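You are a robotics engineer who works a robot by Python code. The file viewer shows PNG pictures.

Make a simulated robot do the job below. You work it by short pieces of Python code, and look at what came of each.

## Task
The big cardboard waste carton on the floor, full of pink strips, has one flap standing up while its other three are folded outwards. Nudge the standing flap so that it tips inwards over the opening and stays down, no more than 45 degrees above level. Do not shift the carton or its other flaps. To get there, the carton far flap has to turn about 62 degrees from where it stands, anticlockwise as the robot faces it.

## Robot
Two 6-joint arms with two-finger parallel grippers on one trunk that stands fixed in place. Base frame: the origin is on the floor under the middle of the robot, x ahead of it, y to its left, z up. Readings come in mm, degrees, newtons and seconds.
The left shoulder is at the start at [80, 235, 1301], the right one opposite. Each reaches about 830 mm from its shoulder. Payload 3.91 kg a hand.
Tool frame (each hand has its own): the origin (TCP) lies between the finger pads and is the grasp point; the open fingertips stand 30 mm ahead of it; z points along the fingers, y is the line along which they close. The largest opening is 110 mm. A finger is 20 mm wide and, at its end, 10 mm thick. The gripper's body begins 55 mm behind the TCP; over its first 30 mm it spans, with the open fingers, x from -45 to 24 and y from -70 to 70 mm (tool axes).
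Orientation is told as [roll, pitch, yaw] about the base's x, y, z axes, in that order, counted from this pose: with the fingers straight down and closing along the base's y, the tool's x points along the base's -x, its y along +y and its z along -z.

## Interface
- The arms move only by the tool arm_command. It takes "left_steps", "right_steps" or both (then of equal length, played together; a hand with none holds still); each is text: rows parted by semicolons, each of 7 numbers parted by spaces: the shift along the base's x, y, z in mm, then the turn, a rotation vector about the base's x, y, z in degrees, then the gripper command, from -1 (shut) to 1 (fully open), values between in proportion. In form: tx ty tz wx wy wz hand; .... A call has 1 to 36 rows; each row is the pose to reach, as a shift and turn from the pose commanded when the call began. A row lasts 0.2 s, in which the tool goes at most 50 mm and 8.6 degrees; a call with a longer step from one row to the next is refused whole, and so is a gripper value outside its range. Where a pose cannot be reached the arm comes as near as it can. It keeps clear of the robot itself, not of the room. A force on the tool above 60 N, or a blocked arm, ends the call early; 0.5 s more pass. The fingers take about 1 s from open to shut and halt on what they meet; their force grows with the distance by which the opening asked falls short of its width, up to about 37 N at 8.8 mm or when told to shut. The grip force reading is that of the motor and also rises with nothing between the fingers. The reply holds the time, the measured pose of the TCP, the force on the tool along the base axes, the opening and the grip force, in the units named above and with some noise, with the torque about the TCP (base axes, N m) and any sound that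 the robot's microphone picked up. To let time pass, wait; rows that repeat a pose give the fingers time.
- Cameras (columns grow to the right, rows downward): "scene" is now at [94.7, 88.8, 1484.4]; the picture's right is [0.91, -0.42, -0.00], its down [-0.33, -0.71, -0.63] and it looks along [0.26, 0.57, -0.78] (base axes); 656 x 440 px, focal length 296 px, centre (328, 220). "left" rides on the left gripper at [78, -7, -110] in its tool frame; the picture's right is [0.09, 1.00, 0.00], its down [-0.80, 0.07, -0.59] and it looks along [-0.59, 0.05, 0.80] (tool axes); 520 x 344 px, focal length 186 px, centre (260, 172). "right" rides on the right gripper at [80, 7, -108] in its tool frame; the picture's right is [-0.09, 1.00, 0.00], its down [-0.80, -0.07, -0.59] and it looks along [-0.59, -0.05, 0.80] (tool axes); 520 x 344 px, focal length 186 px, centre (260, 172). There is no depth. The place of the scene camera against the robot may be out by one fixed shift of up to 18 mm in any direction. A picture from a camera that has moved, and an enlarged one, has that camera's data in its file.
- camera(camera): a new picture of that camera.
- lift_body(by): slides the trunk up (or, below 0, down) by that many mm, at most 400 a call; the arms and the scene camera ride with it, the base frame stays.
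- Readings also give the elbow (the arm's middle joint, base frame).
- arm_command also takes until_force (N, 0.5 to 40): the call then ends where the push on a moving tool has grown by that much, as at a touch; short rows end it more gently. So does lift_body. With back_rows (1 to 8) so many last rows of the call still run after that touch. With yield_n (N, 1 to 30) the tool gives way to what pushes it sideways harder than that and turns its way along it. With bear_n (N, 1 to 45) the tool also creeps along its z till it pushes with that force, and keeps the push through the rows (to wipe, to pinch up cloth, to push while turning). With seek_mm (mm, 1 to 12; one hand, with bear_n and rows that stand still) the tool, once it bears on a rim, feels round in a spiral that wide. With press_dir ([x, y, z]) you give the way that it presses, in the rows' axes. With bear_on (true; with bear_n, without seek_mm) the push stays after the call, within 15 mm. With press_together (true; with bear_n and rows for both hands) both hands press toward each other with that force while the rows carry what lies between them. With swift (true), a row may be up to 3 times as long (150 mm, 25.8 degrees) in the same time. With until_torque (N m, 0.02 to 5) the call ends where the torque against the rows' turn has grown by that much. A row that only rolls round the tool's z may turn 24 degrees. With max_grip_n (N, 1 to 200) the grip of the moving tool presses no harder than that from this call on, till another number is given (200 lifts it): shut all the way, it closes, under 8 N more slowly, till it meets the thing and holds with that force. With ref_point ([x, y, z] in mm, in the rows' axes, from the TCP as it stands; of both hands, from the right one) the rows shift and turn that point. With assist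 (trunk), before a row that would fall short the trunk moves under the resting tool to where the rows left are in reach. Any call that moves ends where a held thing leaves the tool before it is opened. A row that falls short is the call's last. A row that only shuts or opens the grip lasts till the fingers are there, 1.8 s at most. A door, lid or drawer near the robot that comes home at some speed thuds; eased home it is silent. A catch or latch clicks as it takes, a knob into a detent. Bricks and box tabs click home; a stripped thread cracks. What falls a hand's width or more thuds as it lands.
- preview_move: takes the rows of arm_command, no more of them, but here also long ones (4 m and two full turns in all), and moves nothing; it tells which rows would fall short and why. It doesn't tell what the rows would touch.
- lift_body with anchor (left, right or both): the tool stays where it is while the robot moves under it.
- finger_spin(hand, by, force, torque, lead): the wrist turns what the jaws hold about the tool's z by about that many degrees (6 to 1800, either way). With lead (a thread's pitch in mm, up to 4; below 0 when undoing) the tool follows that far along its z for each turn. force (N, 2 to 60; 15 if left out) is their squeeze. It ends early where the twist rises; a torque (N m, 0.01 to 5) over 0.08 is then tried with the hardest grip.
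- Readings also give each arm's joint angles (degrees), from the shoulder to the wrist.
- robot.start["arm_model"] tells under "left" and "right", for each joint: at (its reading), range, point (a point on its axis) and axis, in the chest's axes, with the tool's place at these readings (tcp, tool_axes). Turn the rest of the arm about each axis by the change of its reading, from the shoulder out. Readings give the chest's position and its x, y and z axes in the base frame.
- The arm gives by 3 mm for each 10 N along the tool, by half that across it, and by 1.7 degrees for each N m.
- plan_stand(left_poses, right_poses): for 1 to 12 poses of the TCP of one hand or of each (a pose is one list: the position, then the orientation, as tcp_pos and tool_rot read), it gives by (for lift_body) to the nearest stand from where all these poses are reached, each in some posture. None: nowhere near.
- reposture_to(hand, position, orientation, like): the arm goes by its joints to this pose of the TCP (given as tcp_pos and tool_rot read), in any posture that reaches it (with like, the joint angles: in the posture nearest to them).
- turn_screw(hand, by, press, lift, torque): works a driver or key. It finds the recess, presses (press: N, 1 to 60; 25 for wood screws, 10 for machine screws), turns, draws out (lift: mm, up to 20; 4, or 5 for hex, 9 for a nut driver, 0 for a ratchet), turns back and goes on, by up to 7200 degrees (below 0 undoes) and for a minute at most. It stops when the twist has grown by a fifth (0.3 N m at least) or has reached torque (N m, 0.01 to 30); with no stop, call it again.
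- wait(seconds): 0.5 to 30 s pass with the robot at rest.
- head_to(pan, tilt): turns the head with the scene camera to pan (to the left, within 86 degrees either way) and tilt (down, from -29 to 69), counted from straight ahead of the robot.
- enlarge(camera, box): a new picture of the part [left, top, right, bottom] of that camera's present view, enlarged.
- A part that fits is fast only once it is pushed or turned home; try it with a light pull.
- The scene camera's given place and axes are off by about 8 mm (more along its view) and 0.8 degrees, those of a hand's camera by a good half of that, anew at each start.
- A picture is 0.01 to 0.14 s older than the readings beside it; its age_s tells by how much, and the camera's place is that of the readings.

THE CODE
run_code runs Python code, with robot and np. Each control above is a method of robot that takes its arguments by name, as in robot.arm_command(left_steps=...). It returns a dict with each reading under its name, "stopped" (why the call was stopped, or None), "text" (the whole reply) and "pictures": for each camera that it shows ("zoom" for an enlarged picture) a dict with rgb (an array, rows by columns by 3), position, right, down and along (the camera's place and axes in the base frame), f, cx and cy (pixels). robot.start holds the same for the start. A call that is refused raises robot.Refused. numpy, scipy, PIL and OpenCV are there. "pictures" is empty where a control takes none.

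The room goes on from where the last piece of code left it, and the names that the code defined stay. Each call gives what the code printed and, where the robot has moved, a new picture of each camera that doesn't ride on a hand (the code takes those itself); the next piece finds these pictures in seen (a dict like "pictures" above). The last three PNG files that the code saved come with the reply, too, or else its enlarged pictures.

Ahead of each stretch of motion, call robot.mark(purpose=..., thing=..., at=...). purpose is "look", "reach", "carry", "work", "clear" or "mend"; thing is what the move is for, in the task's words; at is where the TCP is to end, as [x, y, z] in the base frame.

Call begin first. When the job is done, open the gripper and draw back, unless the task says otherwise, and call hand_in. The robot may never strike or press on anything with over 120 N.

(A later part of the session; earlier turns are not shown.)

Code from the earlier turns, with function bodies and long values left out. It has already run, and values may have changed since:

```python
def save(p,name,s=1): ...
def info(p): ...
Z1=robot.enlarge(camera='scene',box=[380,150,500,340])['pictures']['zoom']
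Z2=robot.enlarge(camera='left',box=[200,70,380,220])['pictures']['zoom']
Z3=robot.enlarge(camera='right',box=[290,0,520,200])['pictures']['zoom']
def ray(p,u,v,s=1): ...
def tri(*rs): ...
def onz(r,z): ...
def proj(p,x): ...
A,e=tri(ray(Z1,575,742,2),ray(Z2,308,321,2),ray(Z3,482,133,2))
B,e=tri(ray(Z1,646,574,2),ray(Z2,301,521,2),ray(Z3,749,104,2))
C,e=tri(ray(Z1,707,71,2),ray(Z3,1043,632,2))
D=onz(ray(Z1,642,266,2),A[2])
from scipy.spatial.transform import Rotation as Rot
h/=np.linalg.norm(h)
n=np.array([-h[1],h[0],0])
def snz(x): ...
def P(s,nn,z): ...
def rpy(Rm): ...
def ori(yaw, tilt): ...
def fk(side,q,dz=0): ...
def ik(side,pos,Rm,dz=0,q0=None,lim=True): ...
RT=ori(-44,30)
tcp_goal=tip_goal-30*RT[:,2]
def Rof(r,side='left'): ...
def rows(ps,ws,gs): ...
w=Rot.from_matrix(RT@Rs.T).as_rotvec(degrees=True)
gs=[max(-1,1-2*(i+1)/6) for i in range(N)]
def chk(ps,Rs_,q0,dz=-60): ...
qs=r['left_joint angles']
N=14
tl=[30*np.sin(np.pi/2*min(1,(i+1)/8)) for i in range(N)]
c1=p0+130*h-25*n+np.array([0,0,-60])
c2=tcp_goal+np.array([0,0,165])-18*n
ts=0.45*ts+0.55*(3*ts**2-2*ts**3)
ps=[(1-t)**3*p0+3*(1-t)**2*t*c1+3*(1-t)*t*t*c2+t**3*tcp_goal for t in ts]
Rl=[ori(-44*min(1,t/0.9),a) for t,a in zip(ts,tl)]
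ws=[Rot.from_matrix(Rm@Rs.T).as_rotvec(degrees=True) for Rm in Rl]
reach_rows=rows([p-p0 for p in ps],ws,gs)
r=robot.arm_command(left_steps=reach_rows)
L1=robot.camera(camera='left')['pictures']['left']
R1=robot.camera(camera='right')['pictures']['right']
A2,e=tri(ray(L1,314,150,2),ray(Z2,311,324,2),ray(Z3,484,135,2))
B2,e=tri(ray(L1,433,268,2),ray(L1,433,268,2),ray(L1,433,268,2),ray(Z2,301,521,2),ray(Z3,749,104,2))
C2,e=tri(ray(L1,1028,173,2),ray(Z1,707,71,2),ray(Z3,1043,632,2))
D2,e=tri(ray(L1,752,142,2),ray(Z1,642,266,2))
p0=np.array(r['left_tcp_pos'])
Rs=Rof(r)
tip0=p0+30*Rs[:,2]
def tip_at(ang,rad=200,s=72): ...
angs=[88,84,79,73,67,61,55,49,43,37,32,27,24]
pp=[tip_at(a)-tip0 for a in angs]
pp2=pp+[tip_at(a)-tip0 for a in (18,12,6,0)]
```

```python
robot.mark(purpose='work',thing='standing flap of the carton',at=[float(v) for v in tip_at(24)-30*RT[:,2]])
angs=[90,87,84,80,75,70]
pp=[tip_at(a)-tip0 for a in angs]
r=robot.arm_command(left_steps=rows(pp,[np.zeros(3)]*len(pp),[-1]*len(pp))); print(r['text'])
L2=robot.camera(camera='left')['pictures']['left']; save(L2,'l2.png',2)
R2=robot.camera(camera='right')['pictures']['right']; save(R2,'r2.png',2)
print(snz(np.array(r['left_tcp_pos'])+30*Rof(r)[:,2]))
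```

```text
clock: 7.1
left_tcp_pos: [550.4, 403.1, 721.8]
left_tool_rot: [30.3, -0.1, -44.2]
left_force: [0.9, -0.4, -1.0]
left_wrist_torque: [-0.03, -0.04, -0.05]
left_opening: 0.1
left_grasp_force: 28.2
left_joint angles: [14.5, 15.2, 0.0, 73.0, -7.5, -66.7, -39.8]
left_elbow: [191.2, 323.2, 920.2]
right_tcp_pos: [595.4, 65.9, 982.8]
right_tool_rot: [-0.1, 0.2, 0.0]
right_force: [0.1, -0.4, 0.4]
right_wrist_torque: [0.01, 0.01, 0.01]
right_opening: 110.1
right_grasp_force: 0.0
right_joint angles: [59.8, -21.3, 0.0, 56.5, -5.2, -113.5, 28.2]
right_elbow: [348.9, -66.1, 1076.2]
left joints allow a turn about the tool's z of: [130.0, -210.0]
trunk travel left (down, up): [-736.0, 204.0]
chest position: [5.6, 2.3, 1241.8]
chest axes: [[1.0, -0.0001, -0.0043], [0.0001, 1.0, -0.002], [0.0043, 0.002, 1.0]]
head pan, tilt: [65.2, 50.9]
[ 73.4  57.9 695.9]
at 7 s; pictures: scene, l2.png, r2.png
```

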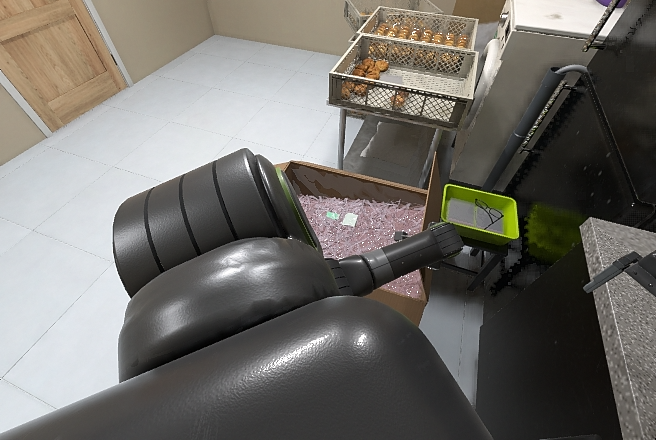

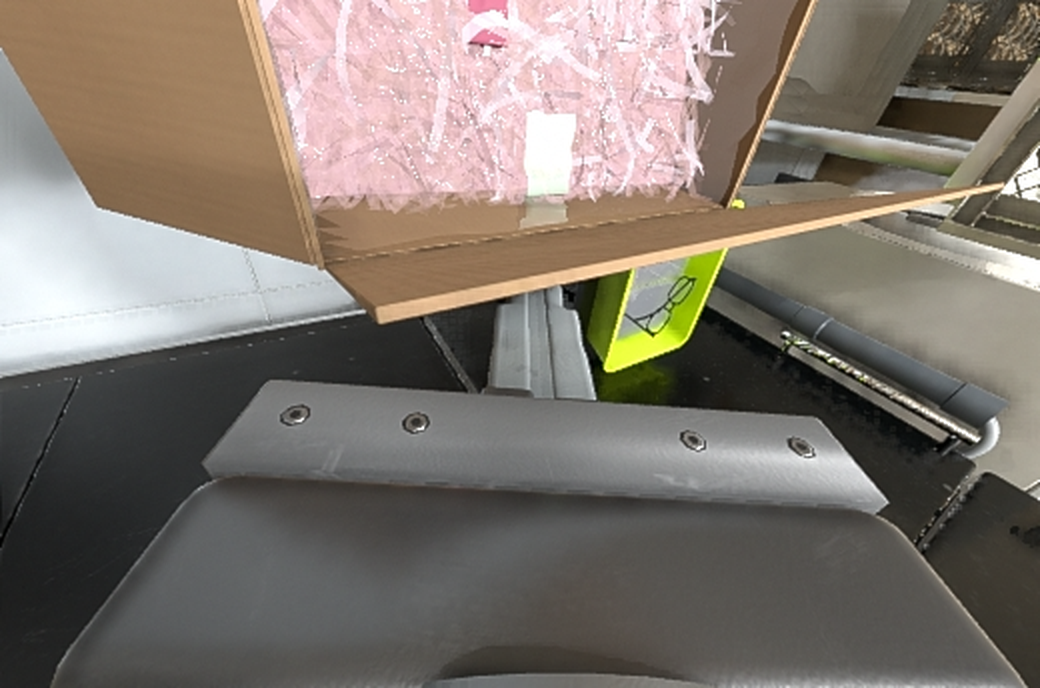

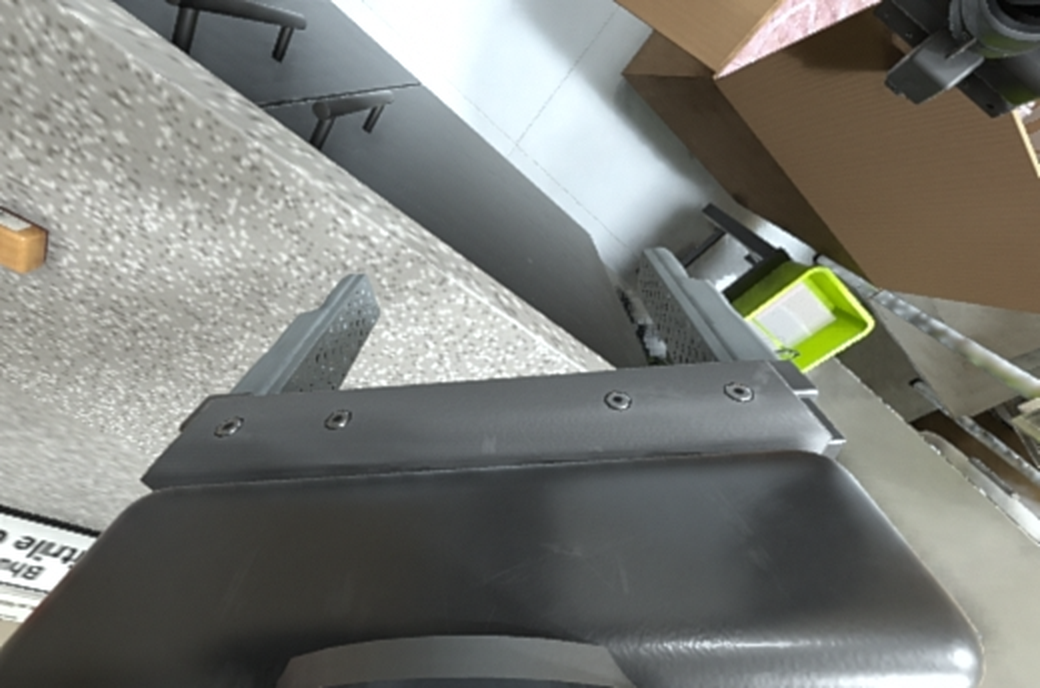

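```python
base=tip_at(70)
angs=[66,60,54,48,42,36,30,25,22]
pp=[tip_at(a)-base for a in angs]
r=robot.arm_command(left_steps=rows(pp,[np.zeros(3)]*len(pp),[-1]*len(pp))); print(r['text'])
L3=robot.camera(camera='left')['pictures']['left']; save(L3,'l3.png',2)
R3=robot.camera(camera='right')['pictures']['right']; save(R3,'r3.png',2)
print(snz(np.array(r['left_tcp_pos'])+30*Rof(r)[:,2]))
```

```text
clock: 9.3
left_tcp_pos: [464.6, 485.6, 610.3]
left_tool_rot: [30.3, 0.1, -44.1]
left_force: [0.4, 0.9, -0.1]
left_wrist_torque: [0.03, -0.06, -0.01]
left_opening: 0.1
left_grasp_force: 28.5
left_joint angles: [7.5, 20.6, 0.0, 54.5, -2.9, -41.2, -39.3]
left_elbow: [149.2, 357.6, 921.6]
right_tcp_pos: [595.5, 65.7, 982.8]
right_tool_rot: [-0.1, 0.2, 0.0]
right_force: [0.5, -0.7, 0.3]
right_wrist_torque: [0.0, -0.04, 0.0]
right_opening: 110.1
right_grasp_force: 0.1
right_joint angles: [59.9, -21.2, 0.0, 56.4, -5.1, -113.5, 28.2]
right_elbow: [348.9, -66.1, 1076.2]
left joints allow a turn about the tool's z of: [130.0, -210.0]
trunk travel left (down, up): [-736.0, 204.0]
chest position: [5.3, 1.9, 1241.5]
chest axes: [[1.0, 0.0002, -0.004], [-0.0002, 1.0, -0.0021], [0.004, 0.0021, 1.0]]
head pan, tilt: [65.2, 50.9]
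[ 73.5 177.  584.4]
at 9 s; pictures: scene, l3.png, r3.png
```

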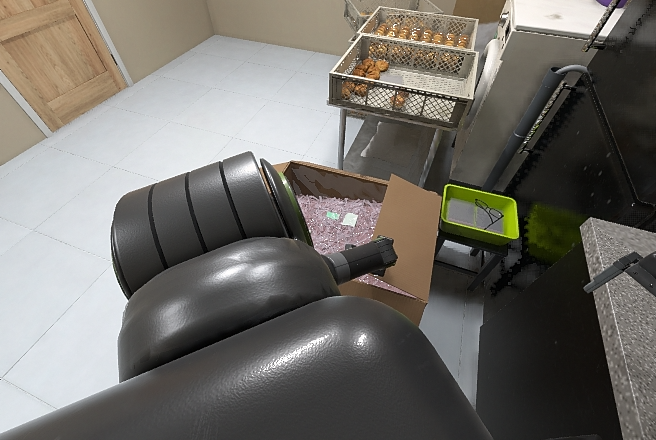

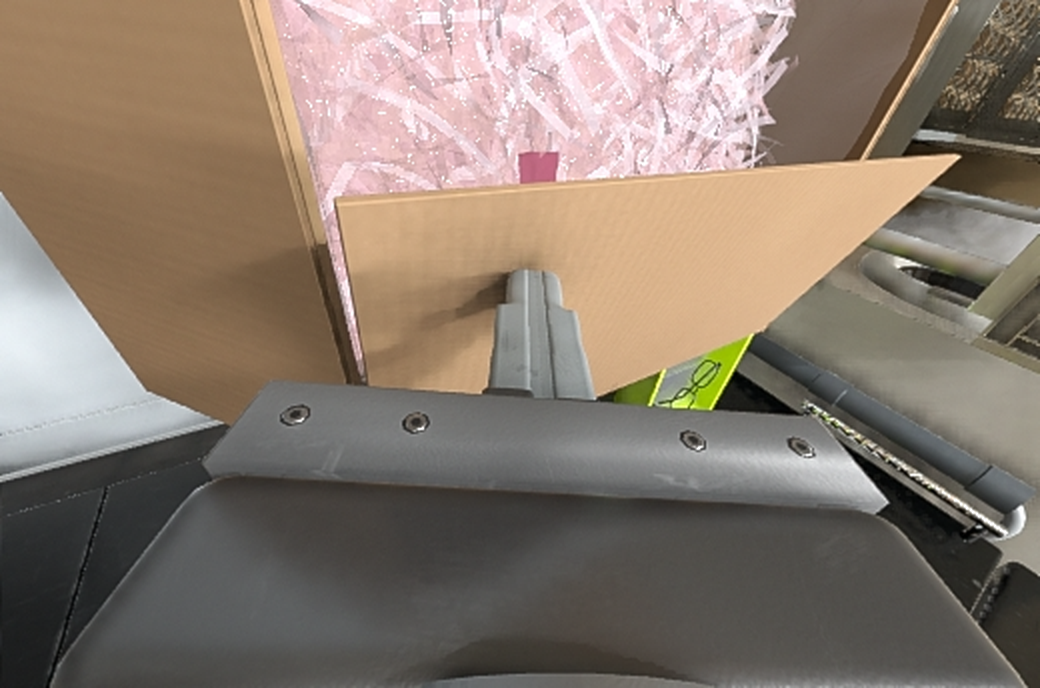

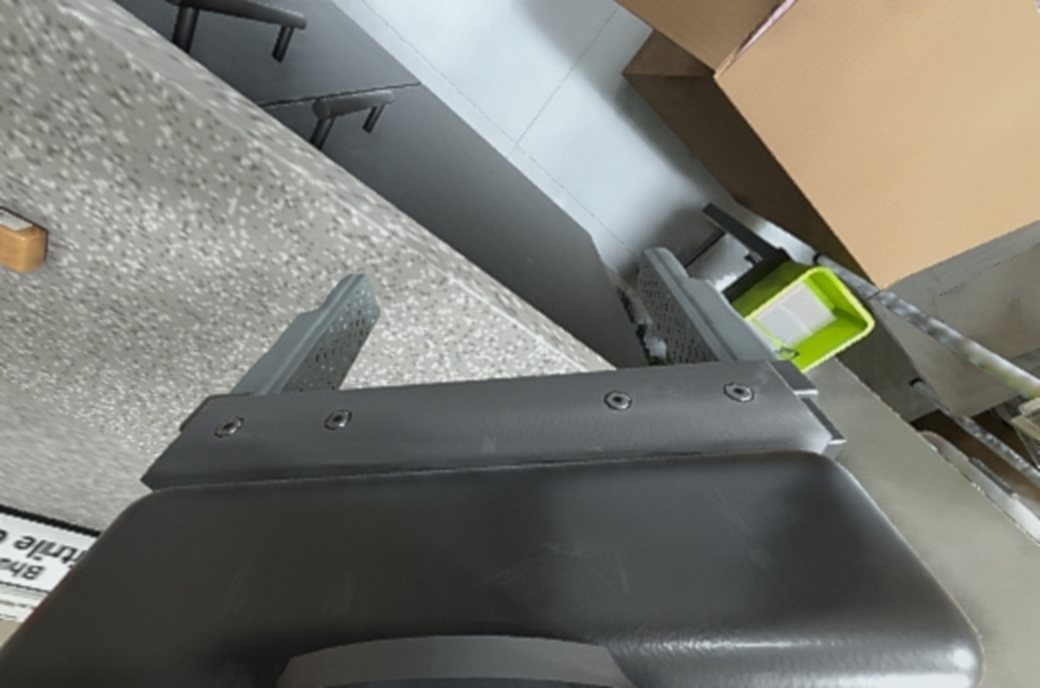

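```python
def flap_angle(p,u,v,s,sc=1):
    aa=np.arange(-20,100,.25); er=[np.linalg.norm(proj(p,P(s,240*np.cos(np.radians(a)),504+240*np.sin(np.radians(a))))*sc-[u,v]) for a in aa]
    i=int(np.argmin(er)); return aa[i],round(er[i],1)
print('held',flap_angle(L3,337,200,10,2),flap_angle(L3,960,156,465,2),flap_angle(seen['scene'],391,174,465))
p0=np.array(r['left_tcp_pos']); dv=-110*h-20*n+np.array([0,0,230])
robot.mark(purpose='clear',thing='standing flap of the carton',at=[float(v) for v in p0+dv])
N=9; ts=np.arange(1,N+1)/N; ts=0.4*ts+0.6*(3*ts**2-2*ts**3)
c=-20*n+np.array([0,0,120])-15*h
pp=[2*t*(1-t)*c+t*t*dv for t in ts]
gs=[-1,-1,-1,-.6,-.2,.2,.6,1,1]
rr=rows(pp,[np.zeros(3)]*N,gs)
pv=robot.preview_move(left_steps=rr)['text']; print(pv)
if 'every row' in pv:
    r=robot.arm_command(left_steps=rr); print(r['text'])
    L4=robot.camera(camera='left')['pictures']['left']; save(L4,'l4.png',2)
    R4=robot.camera(camera='right')['pictures']['right']; save(R4,'r4.png',2)
```

```text
held (np.float64(21.25), np.float64(7.9)) (np.float64(23.0), np.float64(12.6)) (np.float64(21.0), np.float64(0.2))
every row is in reach
clock: 11.7
left_tcp_pos: [401.2, 391.7, 839.0]
left_tool_rot: [30.1, -0.2, -44.4]
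left_force: [1.1, 0.7, -0.8]
left_wrist_torque: [0.0, 0.02, 0.05]
left_opening: 109.9
left_grasp_force: 0.1
left_joint angles: [-6.5, 20.9, 0.0, 120.2, -1.8, -92.9, -40.1]
left_elbow: [57.0, 362.3, 915.3]
right_tcp_pos: [595.6, 65.6, 982.6]
right_tool_rot: [-0.1, 0.2, 0.0]
right_force: [0.0, -0.3, -0.2]
right_wrist_torque: [0.01, -0.01, 0.01]
right_opening: 110.1
right_grasp_force: 0.0
right_joint angles: [60.0, -21.1, 0.0, 56.2, -5.0, -113.3, 28.3]
right_elbow: [352.8, -66.1, 1077.2]
left joints allow a turn about the tool's z of: [130.0, -210.0]
trunk travel left (down, up): [-736.0, 204.0]
chest position: [4.9, 1.8, 1241.5]
chest axes: [[1.0, 0.0, -0.0036], [0.0, 1.0, -0.002], [0.0036, 0.002, 1.0]]
head pan, tilt: [65.2, 50.9]
at 12 s; pictures: scene, l4.png, r4.png
```

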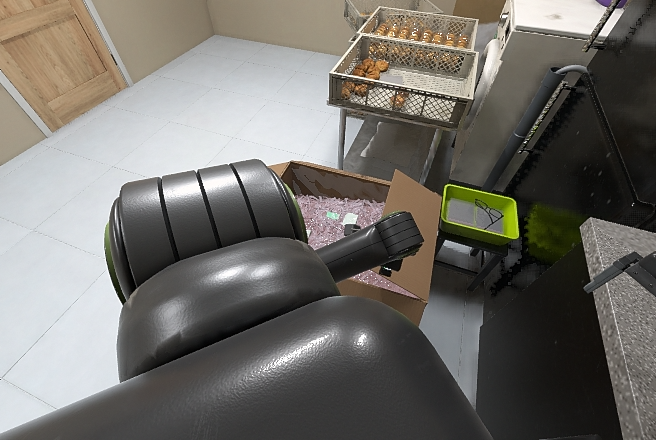

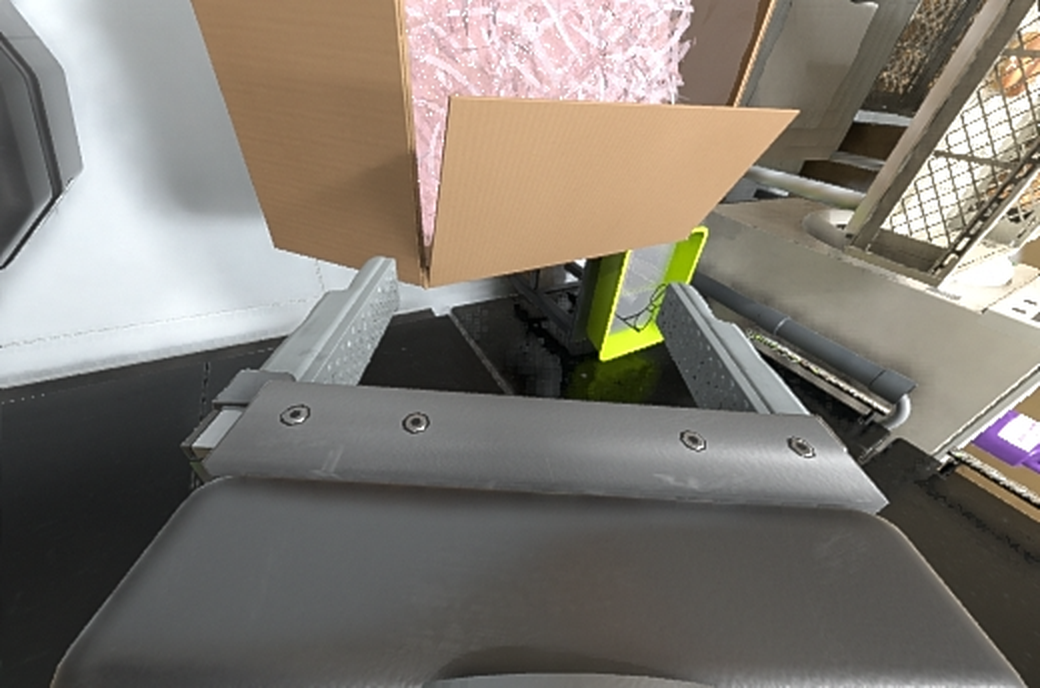

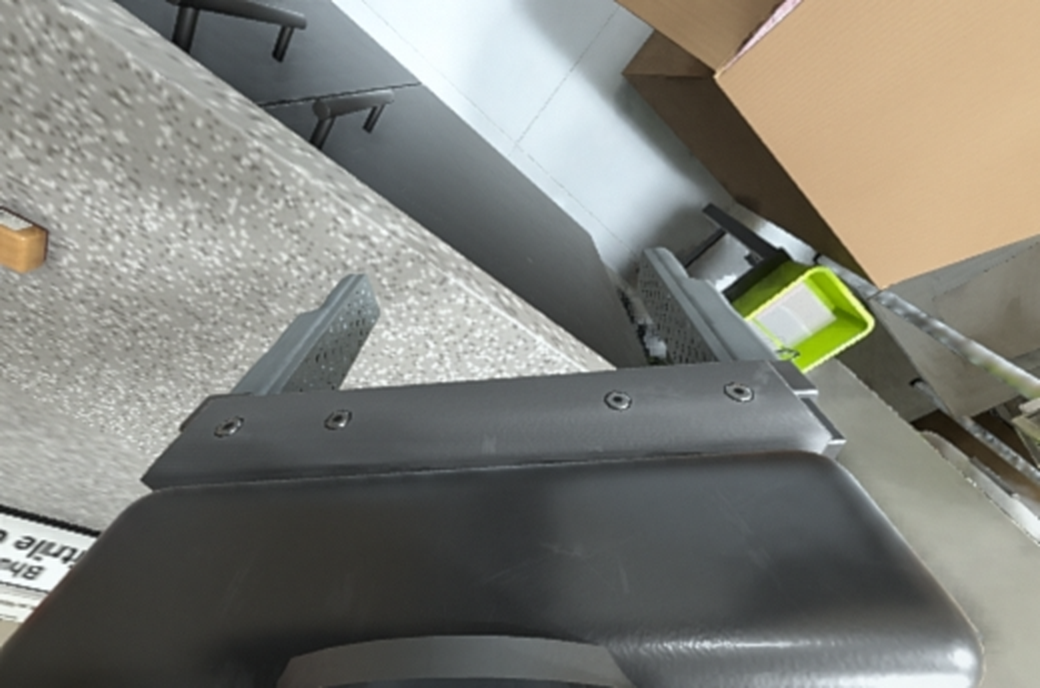

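```python
S4=seen['scene']
print('free',flap_angle(L4,451,97,10,2),flap_angle(L4,799,110,465,2),flap_angle(S4,395.5,169,465))
Cc,e=tri(ray(L4,799,110,2),ray(S4,395.5,169)); c_=snz(Cc); print(c_,e,np.degrees(np.arctan2(c_[2]-504,c_[1])))
Za=robot.enlarge(camera='scene',box=[270,140,480,320])['pictures']['zoom']; save(Za,'za.png',2)
r=robot.wait(seconds=4)
Zb=robot.enlarge(camera='scene',box=[270,140,480,320])['pictures']['zoom']; save(Zb,'zb.png',2)
L5=robot.camera(camera='left')['pictures']['left']; save(L5,'l5.png',2)
```

```text
free (np.float64(28.0), np.float64(3.3)) (np.float64(30.0), np.float64(16.1)) (np.float64(29.0), np.float64(0.4))
[439.7 215.4 644.9] [5.6, 5.6] 33.18050434513331
at 16 s; pictures: scene, za.png, zb.png, l5.png
```

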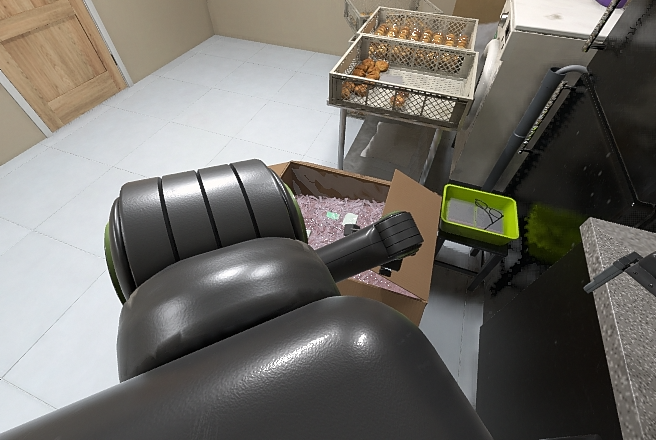

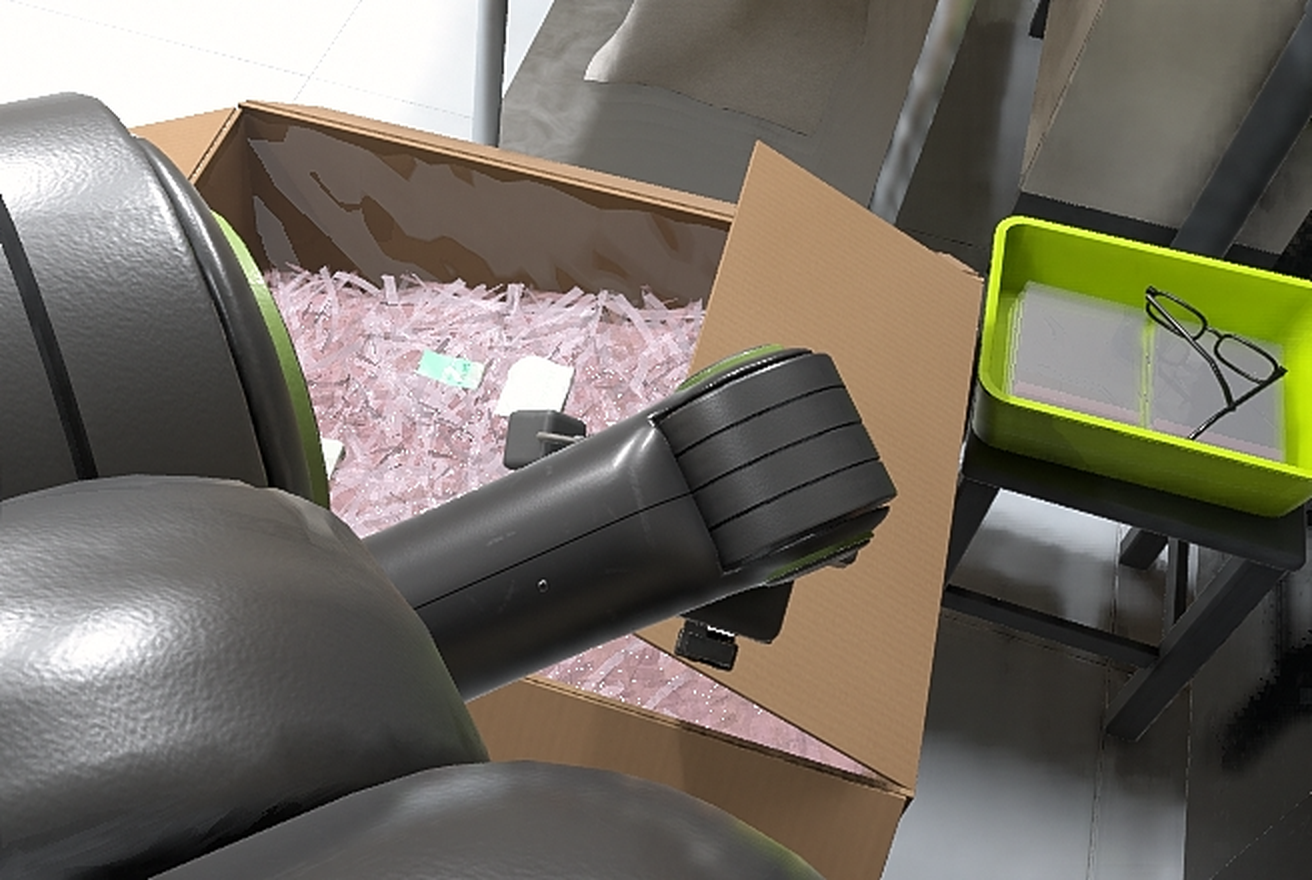

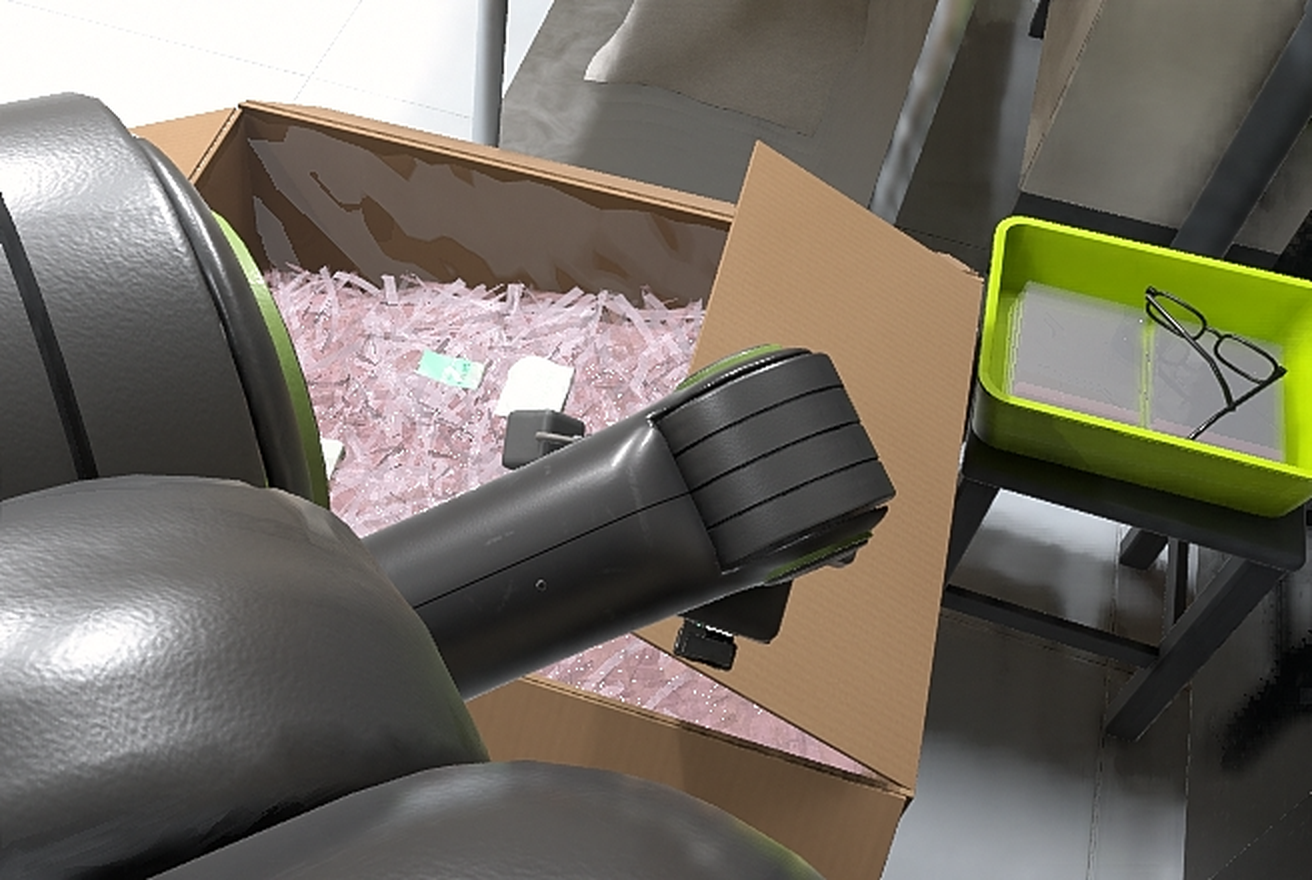

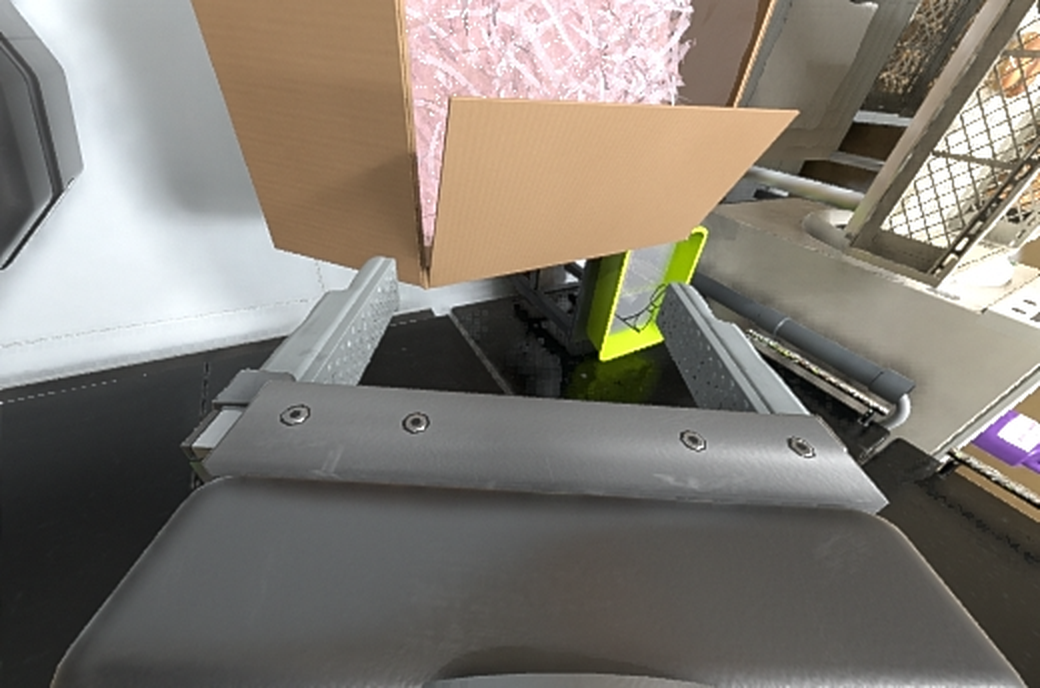

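Request:
hand_in()

```text
Handed in.
```

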